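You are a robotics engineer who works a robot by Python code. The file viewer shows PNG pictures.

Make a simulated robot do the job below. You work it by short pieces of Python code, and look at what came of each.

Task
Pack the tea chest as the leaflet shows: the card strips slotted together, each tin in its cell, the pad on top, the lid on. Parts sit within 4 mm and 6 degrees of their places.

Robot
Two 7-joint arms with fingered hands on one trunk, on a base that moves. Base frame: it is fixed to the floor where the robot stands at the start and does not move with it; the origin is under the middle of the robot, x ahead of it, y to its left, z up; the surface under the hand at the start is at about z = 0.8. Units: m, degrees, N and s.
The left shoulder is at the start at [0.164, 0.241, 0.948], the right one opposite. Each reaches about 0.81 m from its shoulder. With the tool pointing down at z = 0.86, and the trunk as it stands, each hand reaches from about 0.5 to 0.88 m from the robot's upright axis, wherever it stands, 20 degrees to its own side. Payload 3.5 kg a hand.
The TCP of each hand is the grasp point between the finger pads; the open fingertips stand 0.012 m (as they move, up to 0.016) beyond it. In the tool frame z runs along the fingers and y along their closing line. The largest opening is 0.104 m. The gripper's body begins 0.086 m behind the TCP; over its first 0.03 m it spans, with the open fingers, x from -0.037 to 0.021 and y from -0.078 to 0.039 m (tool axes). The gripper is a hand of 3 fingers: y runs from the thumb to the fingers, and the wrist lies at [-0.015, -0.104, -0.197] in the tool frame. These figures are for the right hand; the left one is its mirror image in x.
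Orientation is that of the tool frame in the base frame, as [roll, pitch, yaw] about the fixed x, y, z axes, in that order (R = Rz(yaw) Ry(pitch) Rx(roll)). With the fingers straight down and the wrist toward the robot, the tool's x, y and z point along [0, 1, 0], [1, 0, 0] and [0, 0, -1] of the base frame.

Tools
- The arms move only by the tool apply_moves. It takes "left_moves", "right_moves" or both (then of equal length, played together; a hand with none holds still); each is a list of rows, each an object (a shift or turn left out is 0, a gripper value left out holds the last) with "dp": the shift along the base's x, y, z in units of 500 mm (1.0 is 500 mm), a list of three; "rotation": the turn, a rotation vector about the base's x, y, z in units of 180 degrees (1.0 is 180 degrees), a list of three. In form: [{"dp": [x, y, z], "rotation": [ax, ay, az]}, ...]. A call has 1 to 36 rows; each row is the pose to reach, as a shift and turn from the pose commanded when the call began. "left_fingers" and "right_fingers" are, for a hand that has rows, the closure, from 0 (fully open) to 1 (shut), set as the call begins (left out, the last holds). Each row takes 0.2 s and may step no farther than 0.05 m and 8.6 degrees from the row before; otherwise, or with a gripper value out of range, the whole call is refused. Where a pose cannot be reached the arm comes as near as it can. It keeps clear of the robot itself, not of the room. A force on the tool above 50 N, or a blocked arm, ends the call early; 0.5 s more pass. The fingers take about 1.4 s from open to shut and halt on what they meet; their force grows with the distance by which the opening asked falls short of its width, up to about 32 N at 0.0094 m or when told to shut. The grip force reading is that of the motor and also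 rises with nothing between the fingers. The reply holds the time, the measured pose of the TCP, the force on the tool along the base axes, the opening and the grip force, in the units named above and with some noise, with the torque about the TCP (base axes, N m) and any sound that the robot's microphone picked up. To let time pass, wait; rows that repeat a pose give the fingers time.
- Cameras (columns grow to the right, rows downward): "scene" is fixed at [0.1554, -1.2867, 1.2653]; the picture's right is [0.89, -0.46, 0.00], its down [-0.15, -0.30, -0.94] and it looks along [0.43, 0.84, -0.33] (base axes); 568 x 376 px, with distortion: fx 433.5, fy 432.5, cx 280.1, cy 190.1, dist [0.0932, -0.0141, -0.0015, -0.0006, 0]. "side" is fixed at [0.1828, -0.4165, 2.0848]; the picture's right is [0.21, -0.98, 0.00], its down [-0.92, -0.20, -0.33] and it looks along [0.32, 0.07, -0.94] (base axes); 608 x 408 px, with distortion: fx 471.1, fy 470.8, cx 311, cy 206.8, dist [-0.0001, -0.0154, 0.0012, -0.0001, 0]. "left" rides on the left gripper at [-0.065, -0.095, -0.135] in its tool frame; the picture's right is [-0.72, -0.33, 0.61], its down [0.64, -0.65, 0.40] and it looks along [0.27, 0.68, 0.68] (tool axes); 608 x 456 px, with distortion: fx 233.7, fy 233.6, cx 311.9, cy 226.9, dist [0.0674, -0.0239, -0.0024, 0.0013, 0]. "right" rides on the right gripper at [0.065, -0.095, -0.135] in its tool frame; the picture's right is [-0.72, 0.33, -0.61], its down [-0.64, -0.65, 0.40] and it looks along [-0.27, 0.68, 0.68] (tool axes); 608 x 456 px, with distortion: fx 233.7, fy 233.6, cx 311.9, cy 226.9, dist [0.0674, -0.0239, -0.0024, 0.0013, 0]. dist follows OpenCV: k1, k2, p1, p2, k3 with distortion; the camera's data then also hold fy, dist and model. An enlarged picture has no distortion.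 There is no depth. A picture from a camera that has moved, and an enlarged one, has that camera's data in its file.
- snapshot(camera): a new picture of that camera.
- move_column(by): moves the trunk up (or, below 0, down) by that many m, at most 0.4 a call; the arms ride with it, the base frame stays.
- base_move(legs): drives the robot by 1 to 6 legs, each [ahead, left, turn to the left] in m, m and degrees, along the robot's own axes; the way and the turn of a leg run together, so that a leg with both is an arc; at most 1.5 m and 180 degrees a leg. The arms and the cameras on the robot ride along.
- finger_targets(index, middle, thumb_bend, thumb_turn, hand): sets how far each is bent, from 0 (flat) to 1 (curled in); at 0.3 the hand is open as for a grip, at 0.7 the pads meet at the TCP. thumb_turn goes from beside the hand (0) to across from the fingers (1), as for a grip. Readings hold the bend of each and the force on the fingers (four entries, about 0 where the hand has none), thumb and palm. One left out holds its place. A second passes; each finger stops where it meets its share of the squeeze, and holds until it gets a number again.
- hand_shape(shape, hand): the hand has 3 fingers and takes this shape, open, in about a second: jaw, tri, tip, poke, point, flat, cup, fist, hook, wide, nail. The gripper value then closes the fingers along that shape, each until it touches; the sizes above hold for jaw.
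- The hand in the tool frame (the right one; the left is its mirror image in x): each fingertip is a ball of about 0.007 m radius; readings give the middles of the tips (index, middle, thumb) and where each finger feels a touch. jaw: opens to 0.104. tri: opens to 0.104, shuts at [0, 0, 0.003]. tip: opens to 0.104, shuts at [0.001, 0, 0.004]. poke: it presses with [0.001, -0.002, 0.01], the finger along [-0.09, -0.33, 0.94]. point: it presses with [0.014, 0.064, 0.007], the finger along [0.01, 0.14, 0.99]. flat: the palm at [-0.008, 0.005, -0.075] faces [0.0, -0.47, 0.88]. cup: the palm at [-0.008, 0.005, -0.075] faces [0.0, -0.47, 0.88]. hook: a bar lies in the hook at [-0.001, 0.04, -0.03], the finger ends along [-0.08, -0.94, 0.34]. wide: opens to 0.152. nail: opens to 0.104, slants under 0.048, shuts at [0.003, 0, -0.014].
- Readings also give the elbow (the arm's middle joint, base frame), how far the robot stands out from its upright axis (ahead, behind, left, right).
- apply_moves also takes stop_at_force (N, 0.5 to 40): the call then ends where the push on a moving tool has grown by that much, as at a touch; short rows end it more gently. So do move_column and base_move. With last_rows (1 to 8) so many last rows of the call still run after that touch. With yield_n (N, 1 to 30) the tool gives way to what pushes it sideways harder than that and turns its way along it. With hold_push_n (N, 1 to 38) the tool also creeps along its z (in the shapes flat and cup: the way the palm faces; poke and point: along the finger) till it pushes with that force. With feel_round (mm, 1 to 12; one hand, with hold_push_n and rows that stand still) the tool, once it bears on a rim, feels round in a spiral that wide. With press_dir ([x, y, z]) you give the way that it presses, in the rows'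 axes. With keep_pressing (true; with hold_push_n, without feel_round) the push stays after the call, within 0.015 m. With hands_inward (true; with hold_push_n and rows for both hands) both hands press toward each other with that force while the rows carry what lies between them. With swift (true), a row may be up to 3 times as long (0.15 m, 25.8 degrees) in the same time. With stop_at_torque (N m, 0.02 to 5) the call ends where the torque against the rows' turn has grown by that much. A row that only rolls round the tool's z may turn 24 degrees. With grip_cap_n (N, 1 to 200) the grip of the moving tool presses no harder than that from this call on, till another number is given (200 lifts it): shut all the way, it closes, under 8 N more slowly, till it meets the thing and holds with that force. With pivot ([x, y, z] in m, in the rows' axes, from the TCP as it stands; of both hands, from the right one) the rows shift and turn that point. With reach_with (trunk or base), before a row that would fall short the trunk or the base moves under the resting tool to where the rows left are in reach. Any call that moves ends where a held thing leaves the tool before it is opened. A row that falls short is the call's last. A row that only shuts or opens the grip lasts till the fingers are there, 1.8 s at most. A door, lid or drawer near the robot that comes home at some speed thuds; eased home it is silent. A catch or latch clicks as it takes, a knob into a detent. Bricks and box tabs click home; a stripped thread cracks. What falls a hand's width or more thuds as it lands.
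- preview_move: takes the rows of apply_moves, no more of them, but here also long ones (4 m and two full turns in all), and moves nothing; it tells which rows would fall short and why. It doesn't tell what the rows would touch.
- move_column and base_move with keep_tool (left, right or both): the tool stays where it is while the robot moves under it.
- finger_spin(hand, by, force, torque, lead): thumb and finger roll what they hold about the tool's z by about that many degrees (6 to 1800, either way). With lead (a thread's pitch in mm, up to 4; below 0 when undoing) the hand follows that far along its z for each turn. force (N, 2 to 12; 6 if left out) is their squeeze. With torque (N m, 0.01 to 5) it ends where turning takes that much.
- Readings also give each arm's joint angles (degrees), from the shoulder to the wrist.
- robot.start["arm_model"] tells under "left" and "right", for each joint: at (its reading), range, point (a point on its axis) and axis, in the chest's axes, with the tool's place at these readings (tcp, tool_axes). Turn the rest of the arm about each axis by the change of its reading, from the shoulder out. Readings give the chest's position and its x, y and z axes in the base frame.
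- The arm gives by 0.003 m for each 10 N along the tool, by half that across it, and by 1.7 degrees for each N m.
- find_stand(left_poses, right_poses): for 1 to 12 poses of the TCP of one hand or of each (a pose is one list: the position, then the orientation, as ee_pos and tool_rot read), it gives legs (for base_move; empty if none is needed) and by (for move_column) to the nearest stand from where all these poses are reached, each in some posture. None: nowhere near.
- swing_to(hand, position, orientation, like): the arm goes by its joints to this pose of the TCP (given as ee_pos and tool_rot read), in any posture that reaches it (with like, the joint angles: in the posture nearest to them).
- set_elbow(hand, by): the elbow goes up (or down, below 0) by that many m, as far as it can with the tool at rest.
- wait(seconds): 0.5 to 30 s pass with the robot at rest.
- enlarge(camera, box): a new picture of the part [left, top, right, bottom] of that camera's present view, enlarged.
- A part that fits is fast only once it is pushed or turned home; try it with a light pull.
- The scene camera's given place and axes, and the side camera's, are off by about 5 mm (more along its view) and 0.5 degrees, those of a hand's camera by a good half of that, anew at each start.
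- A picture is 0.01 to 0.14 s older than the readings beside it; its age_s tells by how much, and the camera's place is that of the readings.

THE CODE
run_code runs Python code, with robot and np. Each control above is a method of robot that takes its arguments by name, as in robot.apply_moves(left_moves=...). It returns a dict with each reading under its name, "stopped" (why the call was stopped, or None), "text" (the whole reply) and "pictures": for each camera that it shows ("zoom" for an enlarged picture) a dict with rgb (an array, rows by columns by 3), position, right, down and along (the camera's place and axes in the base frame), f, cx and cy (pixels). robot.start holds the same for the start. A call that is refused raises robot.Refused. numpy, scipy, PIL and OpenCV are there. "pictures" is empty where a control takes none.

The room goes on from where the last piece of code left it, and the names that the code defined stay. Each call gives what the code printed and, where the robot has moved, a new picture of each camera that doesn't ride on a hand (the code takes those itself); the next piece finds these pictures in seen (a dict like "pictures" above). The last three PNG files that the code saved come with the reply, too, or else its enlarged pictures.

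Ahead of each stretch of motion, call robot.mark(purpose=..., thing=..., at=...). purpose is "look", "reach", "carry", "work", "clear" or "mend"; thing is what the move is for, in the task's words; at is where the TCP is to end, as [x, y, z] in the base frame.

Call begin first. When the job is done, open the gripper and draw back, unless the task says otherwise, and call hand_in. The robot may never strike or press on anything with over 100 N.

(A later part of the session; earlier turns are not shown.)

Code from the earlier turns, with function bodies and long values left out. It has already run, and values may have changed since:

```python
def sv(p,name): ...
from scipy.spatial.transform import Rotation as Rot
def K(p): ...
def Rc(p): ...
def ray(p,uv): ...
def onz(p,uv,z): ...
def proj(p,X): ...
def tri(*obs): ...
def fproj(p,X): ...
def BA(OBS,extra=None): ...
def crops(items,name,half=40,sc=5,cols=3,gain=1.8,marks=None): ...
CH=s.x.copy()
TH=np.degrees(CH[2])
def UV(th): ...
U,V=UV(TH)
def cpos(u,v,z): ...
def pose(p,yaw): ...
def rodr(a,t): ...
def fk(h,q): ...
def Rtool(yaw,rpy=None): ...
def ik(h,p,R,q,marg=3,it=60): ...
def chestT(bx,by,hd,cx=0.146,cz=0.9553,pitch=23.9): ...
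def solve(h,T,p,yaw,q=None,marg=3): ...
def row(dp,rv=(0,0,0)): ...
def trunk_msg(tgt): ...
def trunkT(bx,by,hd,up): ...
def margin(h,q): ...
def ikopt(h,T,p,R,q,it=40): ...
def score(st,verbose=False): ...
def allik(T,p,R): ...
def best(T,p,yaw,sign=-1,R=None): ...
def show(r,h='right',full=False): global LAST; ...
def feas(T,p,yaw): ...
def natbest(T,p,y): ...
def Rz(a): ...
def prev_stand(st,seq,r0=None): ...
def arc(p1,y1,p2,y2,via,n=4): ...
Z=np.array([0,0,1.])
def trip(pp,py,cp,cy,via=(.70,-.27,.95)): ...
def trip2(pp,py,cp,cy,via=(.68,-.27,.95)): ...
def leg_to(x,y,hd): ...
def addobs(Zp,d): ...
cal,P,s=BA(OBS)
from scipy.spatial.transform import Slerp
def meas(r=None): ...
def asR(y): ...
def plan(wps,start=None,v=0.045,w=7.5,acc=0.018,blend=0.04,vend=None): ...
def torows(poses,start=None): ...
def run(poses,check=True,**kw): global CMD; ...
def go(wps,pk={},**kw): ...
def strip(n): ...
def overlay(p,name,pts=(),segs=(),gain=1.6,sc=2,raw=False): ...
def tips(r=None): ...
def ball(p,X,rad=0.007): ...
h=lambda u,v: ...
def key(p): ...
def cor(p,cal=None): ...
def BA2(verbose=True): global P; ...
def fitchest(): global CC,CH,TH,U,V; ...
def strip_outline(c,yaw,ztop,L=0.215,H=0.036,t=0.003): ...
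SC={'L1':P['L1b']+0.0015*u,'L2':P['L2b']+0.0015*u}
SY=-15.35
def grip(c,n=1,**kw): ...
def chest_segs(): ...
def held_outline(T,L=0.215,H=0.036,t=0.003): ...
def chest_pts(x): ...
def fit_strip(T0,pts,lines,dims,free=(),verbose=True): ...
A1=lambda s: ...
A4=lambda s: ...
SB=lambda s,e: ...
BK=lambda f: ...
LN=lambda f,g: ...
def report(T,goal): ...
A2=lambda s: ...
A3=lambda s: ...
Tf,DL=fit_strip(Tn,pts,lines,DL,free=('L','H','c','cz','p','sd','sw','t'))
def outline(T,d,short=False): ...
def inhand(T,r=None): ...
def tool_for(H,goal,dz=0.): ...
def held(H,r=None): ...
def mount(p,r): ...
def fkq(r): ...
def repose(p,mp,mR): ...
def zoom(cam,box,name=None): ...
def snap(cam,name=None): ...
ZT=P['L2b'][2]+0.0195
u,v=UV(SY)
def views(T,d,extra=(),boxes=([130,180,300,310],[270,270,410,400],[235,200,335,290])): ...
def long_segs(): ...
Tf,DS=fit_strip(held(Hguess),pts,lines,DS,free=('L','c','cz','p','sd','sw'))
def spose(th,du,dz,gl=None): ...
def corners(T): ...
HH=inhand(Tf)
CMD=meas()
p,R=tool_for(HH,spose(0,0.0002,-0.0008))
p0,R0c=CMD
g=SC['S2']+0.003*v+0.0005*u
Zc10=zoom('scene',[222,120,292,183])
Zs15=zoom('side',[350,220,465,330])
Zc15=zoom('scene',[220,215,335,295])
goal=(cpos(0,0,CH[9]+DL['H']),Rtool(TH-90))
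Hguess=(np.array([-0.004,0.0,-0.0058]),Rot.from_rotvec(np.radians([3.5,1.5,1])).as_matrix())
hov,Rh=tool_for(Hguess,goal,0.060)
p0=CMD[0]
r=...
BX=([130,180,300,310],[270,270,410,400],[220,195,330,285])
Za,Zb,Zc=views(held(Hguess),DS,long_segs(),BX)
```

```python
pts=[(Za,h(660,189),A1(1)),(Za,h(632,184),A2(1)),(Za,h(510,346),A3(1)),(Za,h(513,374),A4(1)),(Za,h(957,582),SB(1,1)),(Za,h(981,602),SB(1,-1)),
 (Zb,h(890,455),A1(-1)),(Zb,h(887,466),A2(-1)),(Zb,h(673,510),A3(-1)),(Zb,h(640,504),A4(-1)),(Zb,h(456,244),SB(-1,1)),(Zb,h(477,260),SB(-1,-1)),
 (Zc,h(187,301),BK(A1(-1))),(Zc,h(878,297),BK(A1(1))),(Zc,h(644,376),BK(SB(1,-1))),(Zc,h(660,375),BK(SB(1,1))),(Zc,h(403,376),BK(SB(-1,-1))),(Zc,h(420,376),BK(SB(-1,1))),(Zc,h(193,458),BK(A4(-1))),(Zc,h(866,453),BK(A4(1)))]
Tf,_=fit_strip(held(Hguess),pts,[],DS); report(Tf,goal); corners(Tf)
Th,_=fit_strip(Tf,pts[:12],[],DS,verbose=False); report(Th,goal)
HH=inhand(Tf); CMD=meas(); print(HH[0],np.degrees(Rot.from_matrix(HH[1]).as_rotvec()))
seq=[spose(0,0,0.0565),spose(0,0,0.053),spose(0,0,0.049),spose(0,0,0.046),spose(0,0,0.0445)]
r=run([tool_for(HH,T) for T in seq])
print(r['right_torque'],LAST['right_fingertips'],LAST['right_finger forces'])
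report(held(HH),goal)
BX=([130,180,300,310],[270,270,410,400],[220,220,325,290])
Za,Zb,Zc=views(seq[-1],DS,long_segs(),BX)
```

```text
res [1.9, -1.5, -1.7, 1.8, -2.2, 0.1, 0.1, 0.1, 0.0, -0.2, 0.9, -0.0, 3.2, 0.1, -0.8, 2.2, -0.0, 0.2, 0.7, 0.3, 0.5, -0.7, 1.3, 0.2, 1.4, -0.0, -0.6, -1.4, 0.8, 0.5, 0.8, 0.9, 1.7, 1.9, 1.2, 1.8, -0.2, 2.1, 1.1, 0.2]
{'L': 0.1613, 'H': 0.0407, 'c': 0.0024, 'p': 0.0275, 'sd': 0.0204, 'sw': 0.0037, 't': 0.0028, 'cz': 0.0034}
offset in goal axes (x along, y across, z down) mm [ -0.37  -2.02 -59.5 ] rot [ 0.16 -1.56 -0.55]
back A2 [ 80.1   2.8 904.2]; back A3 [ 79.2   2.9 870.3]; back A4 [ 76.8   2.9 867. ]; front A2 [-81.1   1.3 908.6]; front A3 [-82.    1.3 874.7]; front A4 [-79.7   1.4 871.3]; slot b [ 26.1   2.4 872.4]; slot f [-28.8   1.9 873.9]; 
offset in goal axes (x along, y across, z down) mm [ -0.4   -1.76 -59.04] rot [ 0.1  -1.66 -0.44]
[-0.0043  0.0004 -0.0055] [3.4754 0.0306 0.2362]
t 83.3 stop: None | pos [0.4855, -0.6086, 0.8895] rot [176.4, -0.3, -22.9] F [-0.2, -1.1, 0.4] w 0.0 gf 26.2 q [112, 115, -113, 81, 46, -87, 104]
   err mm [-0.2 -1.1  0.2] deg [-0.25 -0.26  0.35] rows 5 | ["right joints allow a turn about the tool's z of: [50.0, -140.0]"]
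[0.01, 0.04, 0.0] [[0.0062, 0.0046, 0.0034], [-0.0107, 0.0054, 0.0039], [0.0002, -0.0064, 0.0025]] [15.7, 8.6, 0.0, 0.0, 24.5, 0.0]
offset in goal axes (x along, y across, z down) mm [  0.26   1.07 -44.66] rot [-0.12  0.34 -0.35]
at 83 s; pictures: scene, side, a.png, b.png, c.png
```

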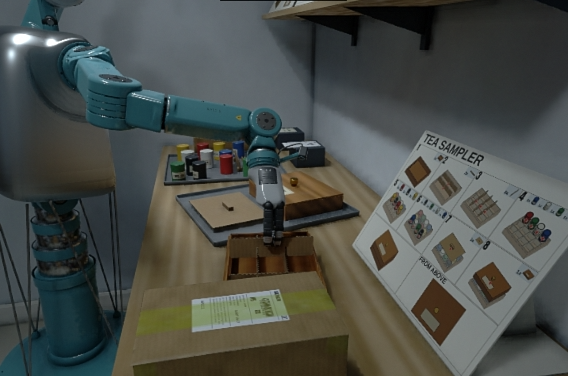

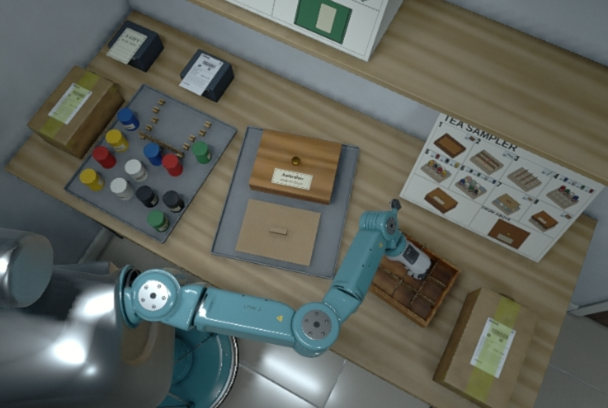

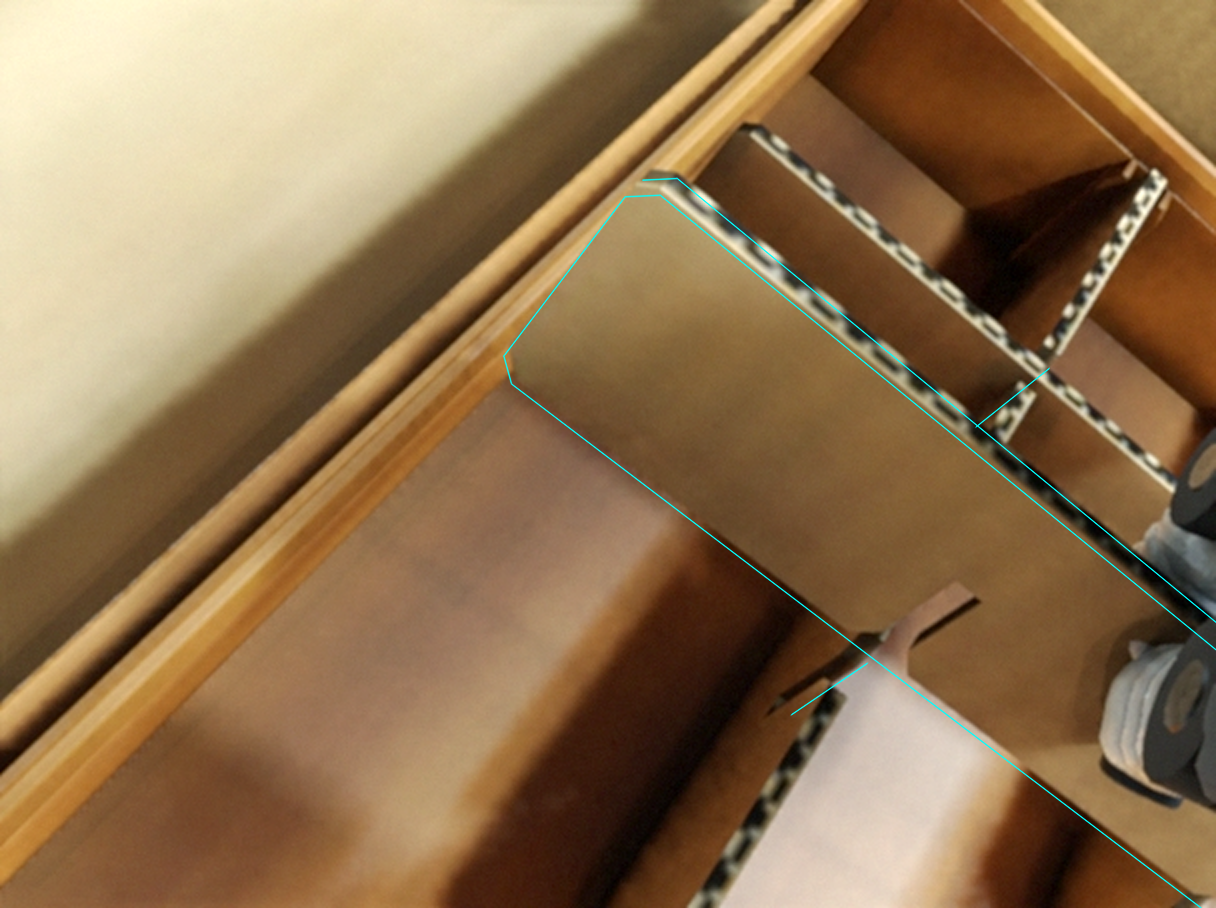

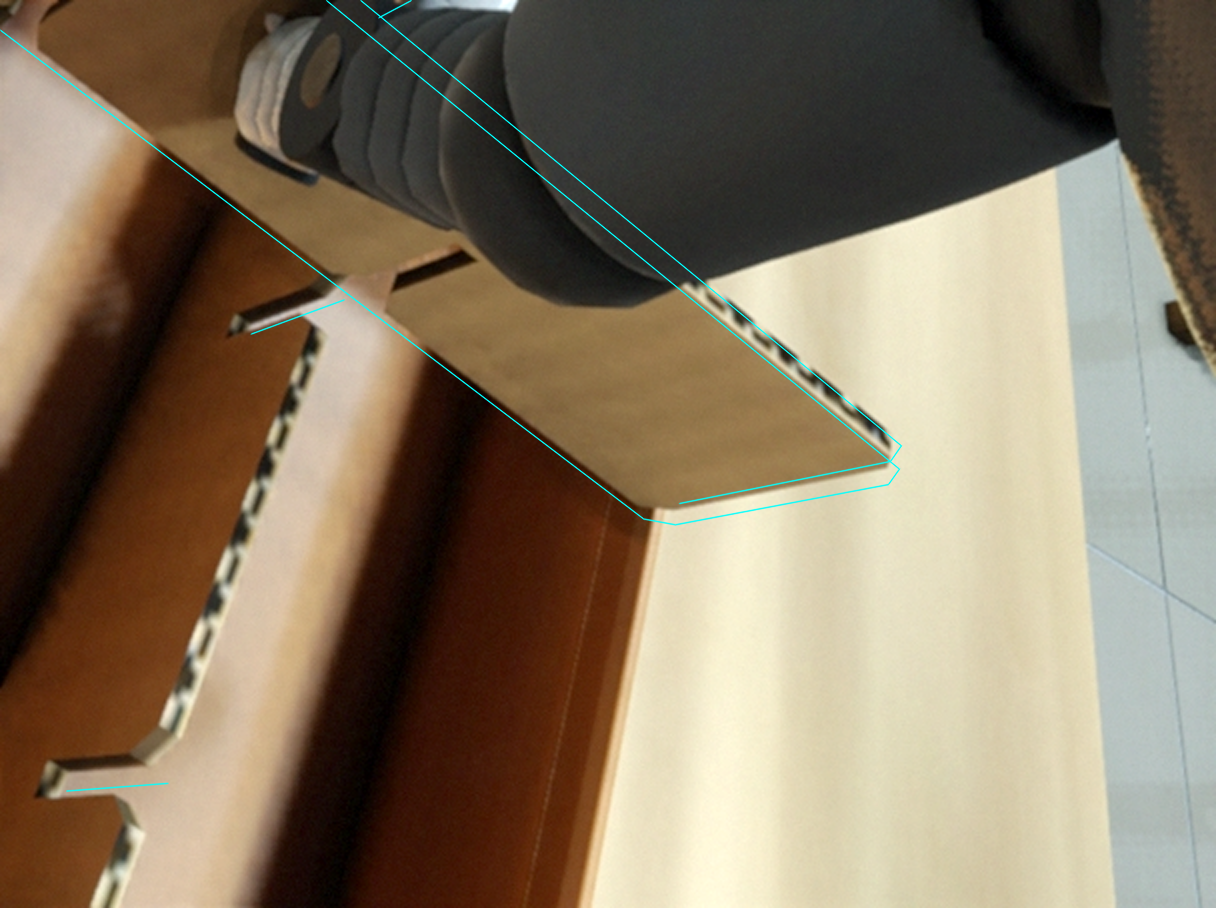

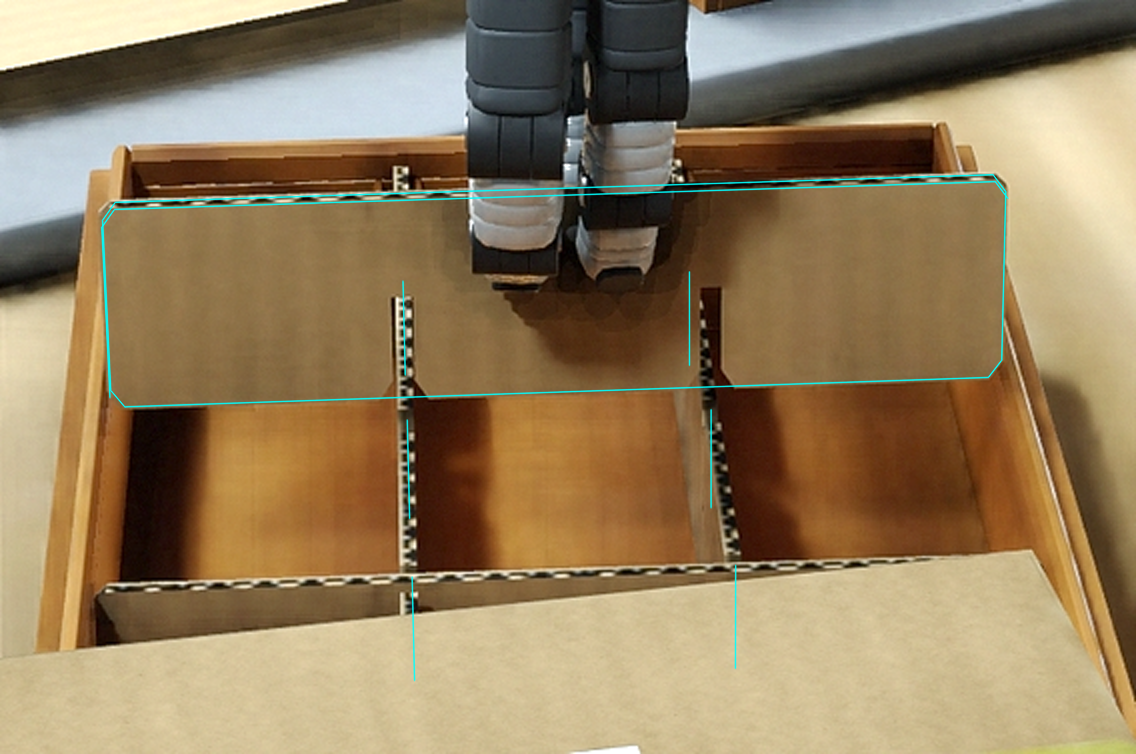

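```python
p,R=tool_for(HH,spose(0,0.0001,-0.0008)); p=p+0.0004*V
r=go([(p,R)],pk=dict(v=0.004,acc=0.002,vend=0.003),stop_at_force=4)
print(r['right_torque'],LAST['right_fingertips'],LAST['right_finger forces'])
report(held(HH),goal)
Za,Zb,Zc=views(goal,DS,long_segs(),BX)
```

```text
t 86.4 stop: None | pos [0.4871, -0.6094, 0.8446] rot [176.4, -0.3, -22.9] F [-1.4, -0.9, 1.1] w 0.0 gf 26.5 q [114, 112, -124, 77, 48, -79, 110]
   err mm [ 1.2 -2.2  0.6] deg [-0.25 -0.26  0.35] rows 13 | ["right joints allow a turn about the tool's z of: [40.0, -70.0]"]
[0.01, 0.01, -0.01] [[0.0062, 0.0046, 0.0034], [-0.0129, 0.0051, 0.0034], [-0.0016, -0.0057, 0.0024]] [16.1, 9.9, 0.0, 0.1, 26.0, 0.0]
offset in goal axes (x along, y across, z down) mm [2.04 1.17 0.24] rot [-0.12  0.34 -0.35]
at 86 s; pictures: scene, side, a.png, b.png, c.png
```

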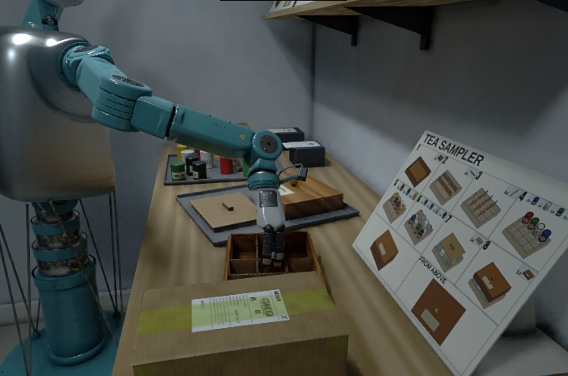

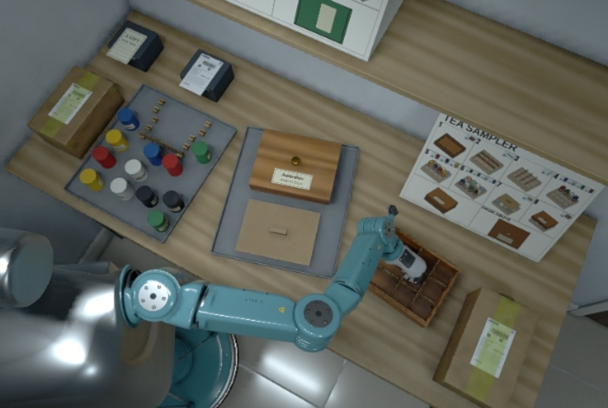

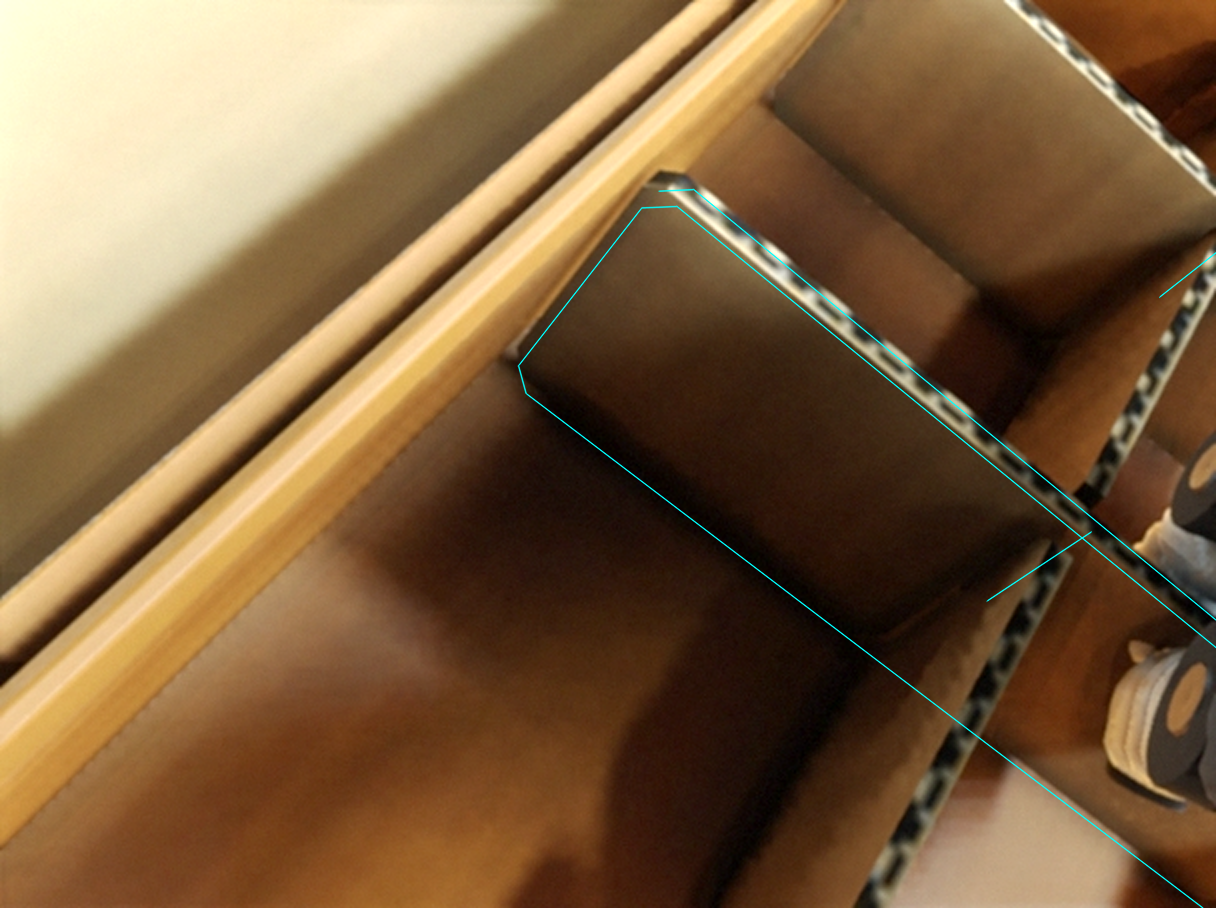

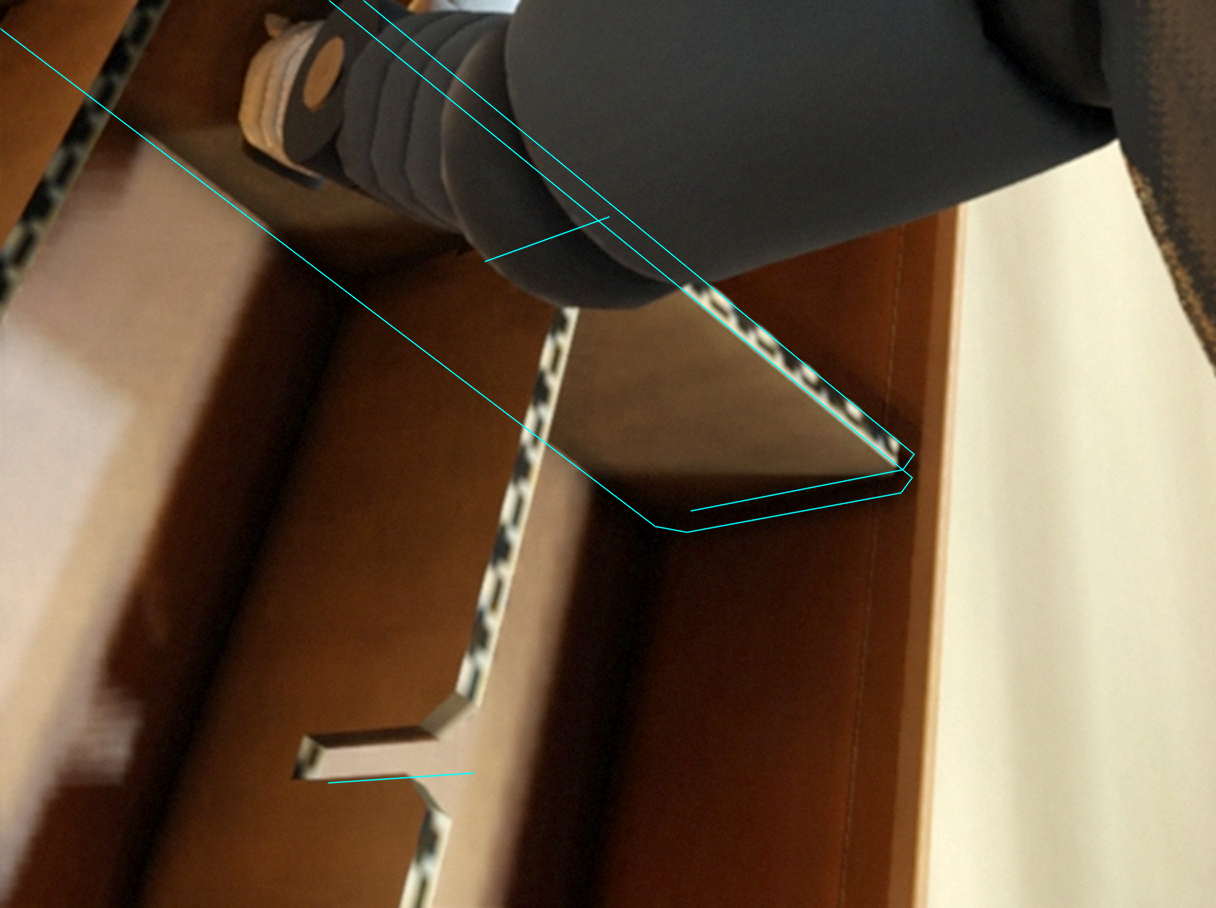

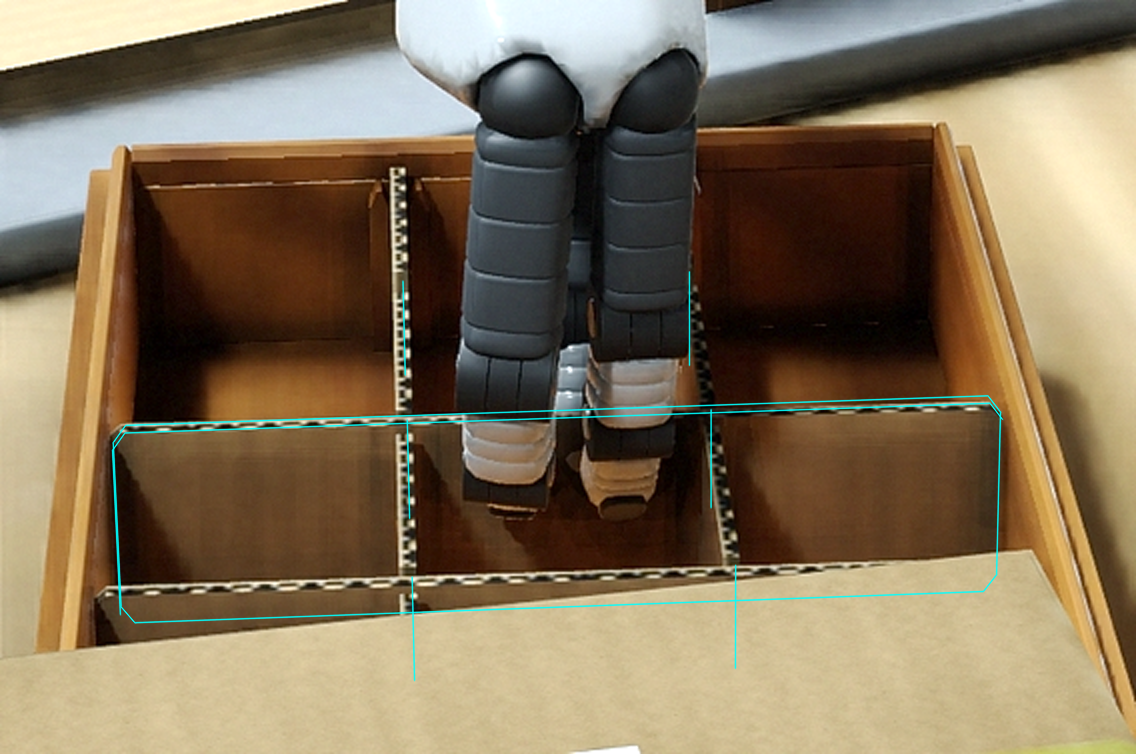

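```python
p0,R0c=CMD
robot.mark(purpose='clear',thing='second short card strip',at=(p0+0.05*Z).tolist())
r=grip(0.893)
print('blue rel',(P['blue_mid']-SC['S3'])@u,(P['blue_mid']-SC['S3'])@v,P['blue_mid'][2])
Rg=Rtool(SY)@Rot.from_rotvec([0,np.radians(-20),0]).as_matrix()
g=SC['S3']+0.0105*v+0.001*u; g[2]=ZT-0.0068
robot.mark(purpose='reach',thing='third short card strip',at=g.tolist())
r=go([(p0+0.025*Z,R0c,0.005),(p0+0.085*Z,TH-80,0.04),([.68,-.26,.94],-55,0.25),(g+0.09*Z,Rg,0.04),(g+0.03*Z,Rg)],pk=dict(acc=0.012))
Zc10=zoom('scene',[215,120,285,183]); Zr10=zoom('right',[150,180,460,430]); Zs16=zoom('side',[110,95,210,185])
circ=lambda c,r_=0.023:[np.array(c)+r_*np.array([np.cos(t),np.sin(t),0]) for t in np.linspace(0,2*np.pi,48)]
overlay(Zc10,'a.png',[],[ball(Zc10,t) for t in tips()]+strip_outline(SC['S3'],SY,ZT,L=.16,H=.04))
overlay(Zr10,'b.png',[],strip_outline(SC['S3'],SY,ZT,L=.16,H=.04)+[circ(P['blue_mid'])]+[[t,t-0.03*Z] for t in tips()],gain=2.2)
overlay(Zs16,'c.png',[],[circ(P['blue_mid'])],gain=2)
```

```text
t 87.6 stop: None | pos [0.487, -0.6094, 0.8445] rot [176.4, -0.3, -22.9] F [-0.1, -0.7, 0.5] w 0.0112 gf 0.0 q [114, 112, -124, 77, 48, -79, 110]
   tips [[0.0058, 0.0131, 0.0034], [-0.012, 0.0125, 0.0035], [0.0002, -0.0126, 0.0028]] ff [0.0, 0.0, 0.0, 0.0, 0.0, 0.1]
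blue rel -0.04383854179020259 -0.012336283692214319 0.8675603861119486
t 93.3 stop: None | pos [0.7227, 0.1724, 0.8684] rot [-180.0, 19.9, 75.0] F [-1.0, 0.3, 0.6] w 0.0114 gf 0.0 q [94, 4, -108, 62, 58, -92, 90]
   err mm [ 1.  -2.1  0.2] deg [ 0.1  -0.03  0.35] rows 25 | ["right joints allow a turn about the tool's z of: [30.0, -110.0]"]
at 93 s; pictures: scene, side, a.png, b.png, c.png
```

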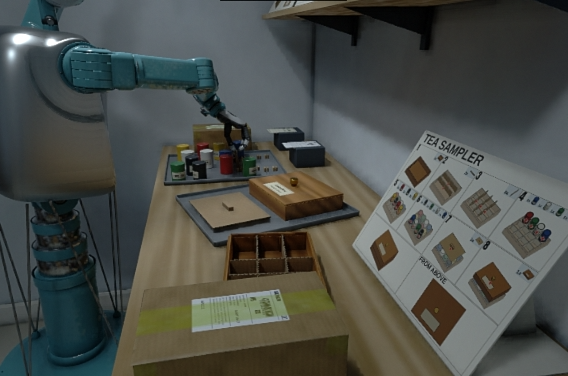

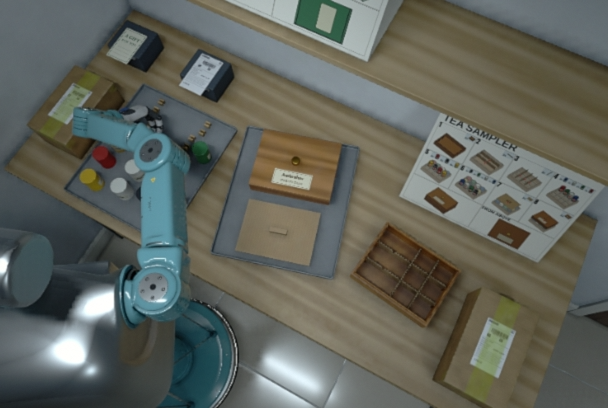

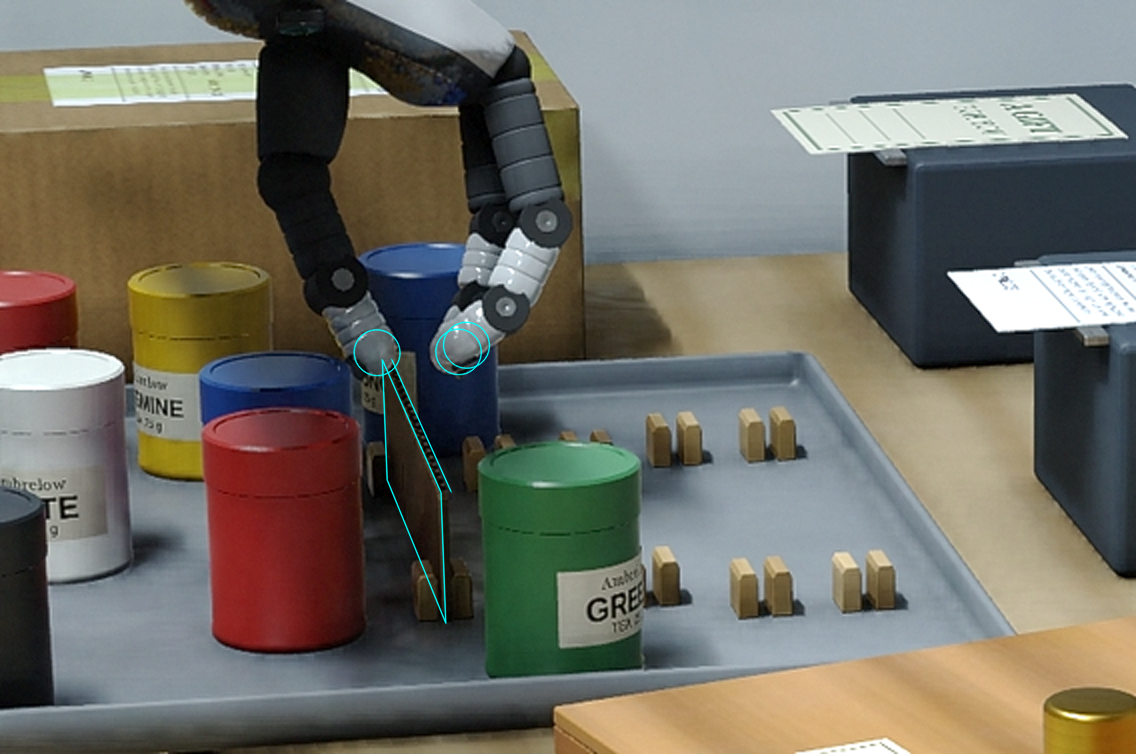

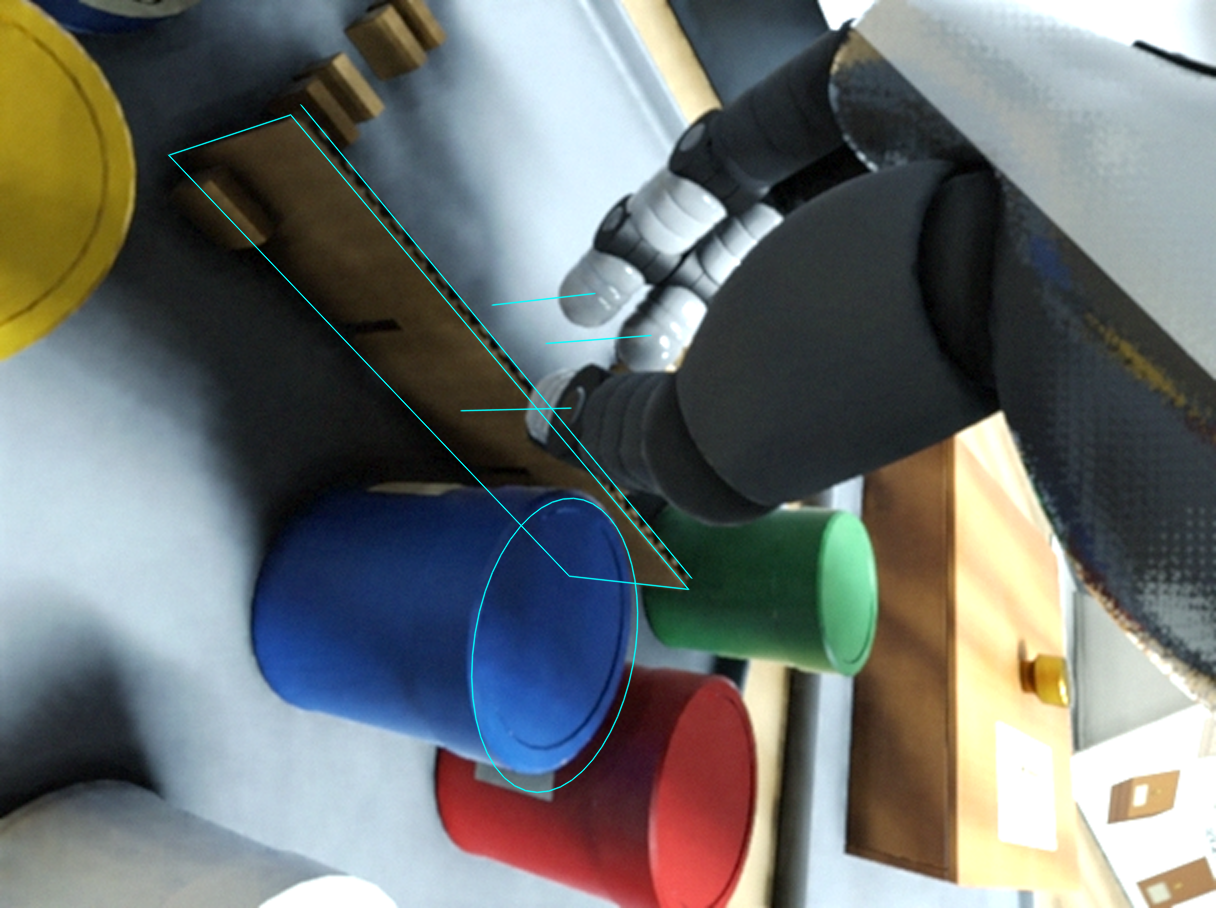

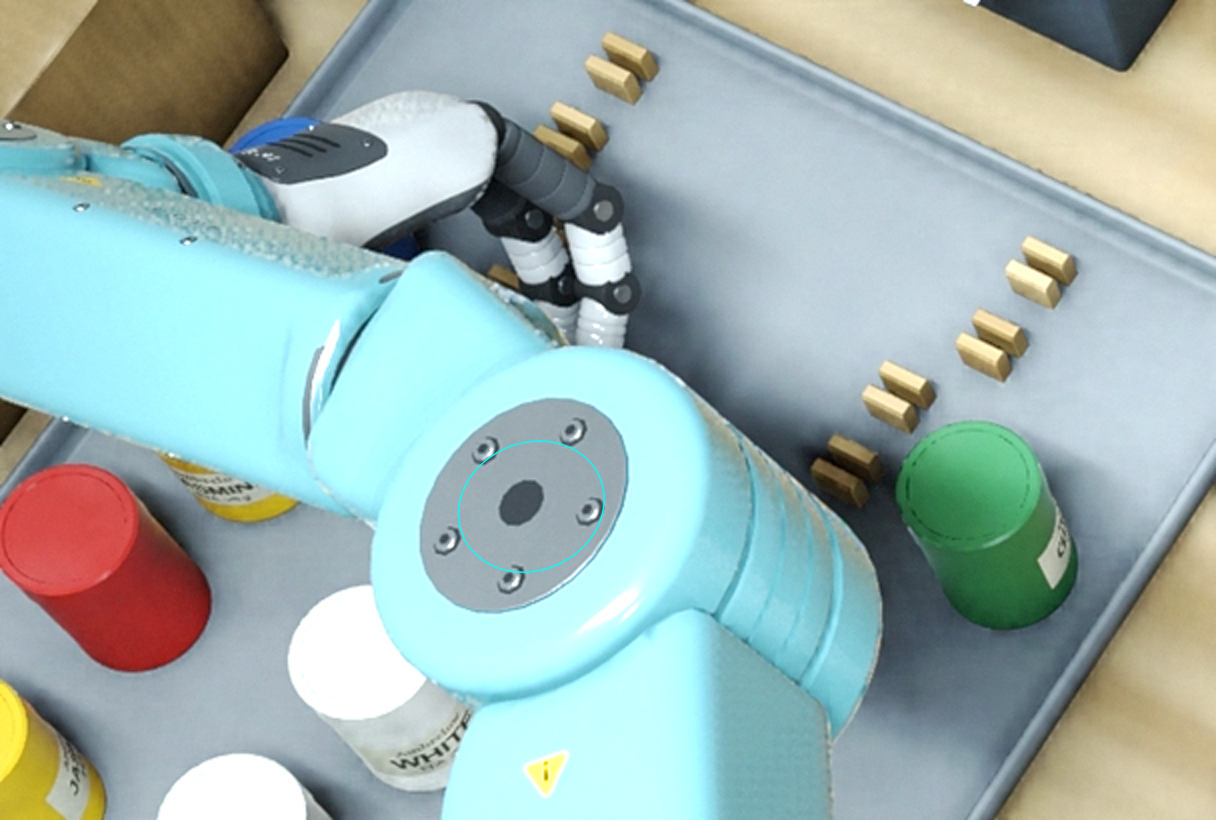

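```python
r=go([(g+0.001*v,Rg)],pk=dict(v=0.006,acc=0.005),stop_at_force=2.5)
print(r['right_finger forces'])
Zc10=zoom('scene',[215,120,285,183]); Zr10=zoom('right',[150,180,460,430])
overlay(Zc10,'a.png',[],[])
overlay(Zr10,'b.png',[],[circ(P['blue_mid'])],gain=2.2)
```

```text
t 95.0 stop: None | pos [0.7212, 0.1747, 0.8385] rot [179.9, 19.9, 75.0] F [-0.7, 0.4, 0.0] w 0.0114 gf 0.0 q [92, 2, -110, 59, 58, -89, 91]
   err mm [-0.7 -0.8  0.3] deg [ 0.07 -0.12  0.38] rows 7 | ["right joints allow a turn about the tool's z of: [20.0, -110.0]"]
[0.0, 0.0, 0.0, 0.0, 0.0, 0.1]
at 95 s; pictures: scene, side, a.png, b.png
```

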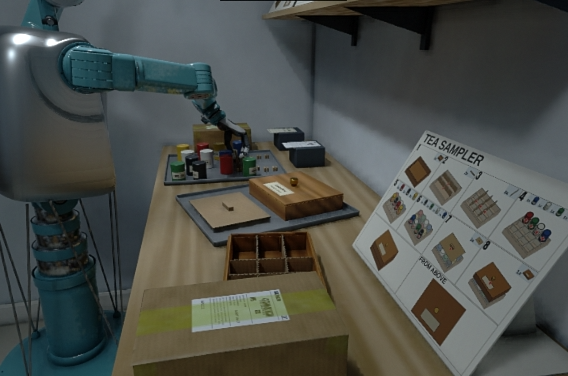

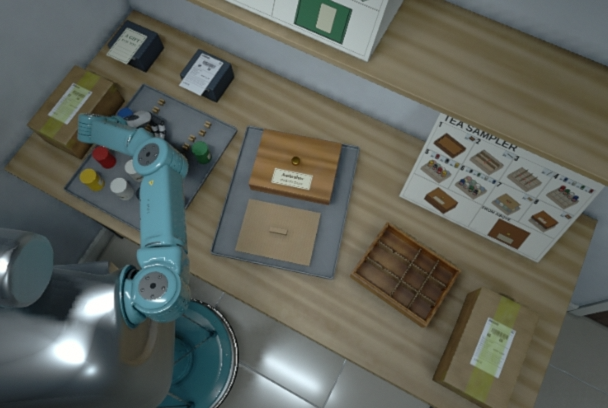

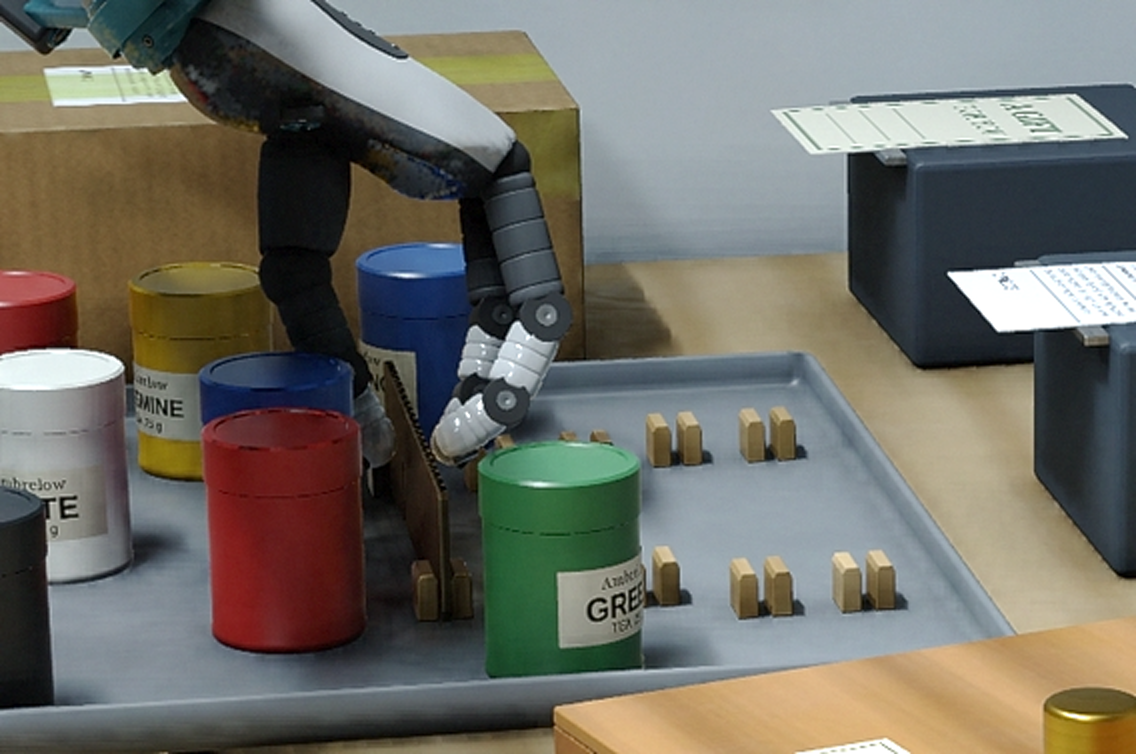

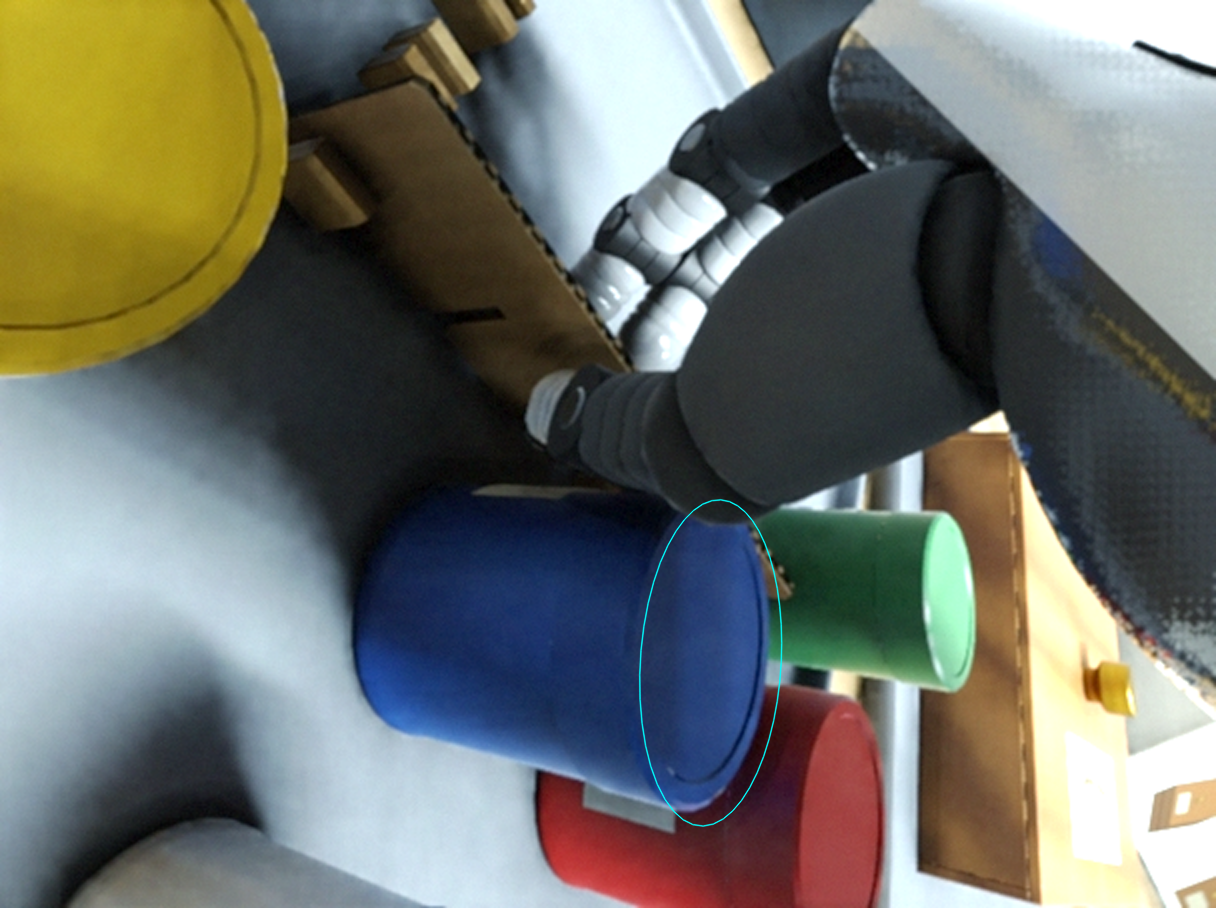

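```python
r=grip(1.0,n=4,grip_cap_n=26)
assert r['right_finger_force']>5 and r['right_finger forces'][4]>3
goal=(cpos(0,0.055,CH[9]+DL['H']),Rtool(TH-90))
T0=(np.r_[SC['S3'][:2],ZT]+0.0005*u,Rtool(SY)); H0=inhand(T0)
Hguess=(H0[0],Rot.from_rotvec(np.radians([3.5,0,0])).as_matrix()@H0[1])
hov,Rh=tool_for(Hguess,goal,0.062)
robot.mark(purpose='carry',thing='third short card strip',at=(hov-0.062*Z).tolist())
p0,R0c=CMD
Rm=Slerp([0,1],Rot.from_matrix([R0c,Rh]))(0.42).as_matrix()
r=go([(p0+0.03*Z,R0c,0.005),(p0+0.105*Z,R0c,0.04),([.68,-.23,.96],Rm,0.25),(hov+0.04*Z,Rh,0.04),(hov,Rh)],pk=dict(acc=0.009))
print(r['right_fingertips'],r['right_finger forces'])
BX=([160,150,320,300],[270,270,400,380],[220,190,330,275])
Za,Zb,Zc=views(held(Hguess),DS,long_segs(),BX)
```

```text
t 96.4 stop: None | pos [0.7214, 0.1746, 0.8386] rot [179.9, 19.8, 75.0] F [0.9, -0.1, 1.1] w 0.0 gf 25.9 q [92, 2, -110, 59, 58, -89, 91]
   tips [[0.0065, 0.0052, 0.0038], [-0.0108, 0.0065, 0.0026], [0.0, -0.0052, 0.0021]] ff [16.8, 7.2, 0.0, 0.1, 23.3, 0.1]
t 101.9 stop: None | pos [0.5132, -0.5605, 0.9045] rot [176.5, 19.8, -22.8] F [0.1, 0.8, 0.2] w 0.0 gf 25.4 q [114, 97, -120, 68, 57, -101, 95]
   err mm [ 0.  -0.5 -1.5] deg [ 0.09 -0.04  0.3 ] rows 25 | ["right joints allow a turn about the tool's z of: [30.0, -130.0]"]
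[[0.0065, 0.0052, 0.0038], [-0.0108, 0.0065, 0.0026], [0.0, -0.0052, 0.0021]] [15.9, 7.3, 0.1, 0.0, 23.3, 0.0]
at 102 s; pictures: scene, side, a.png, b.png, c.png
```

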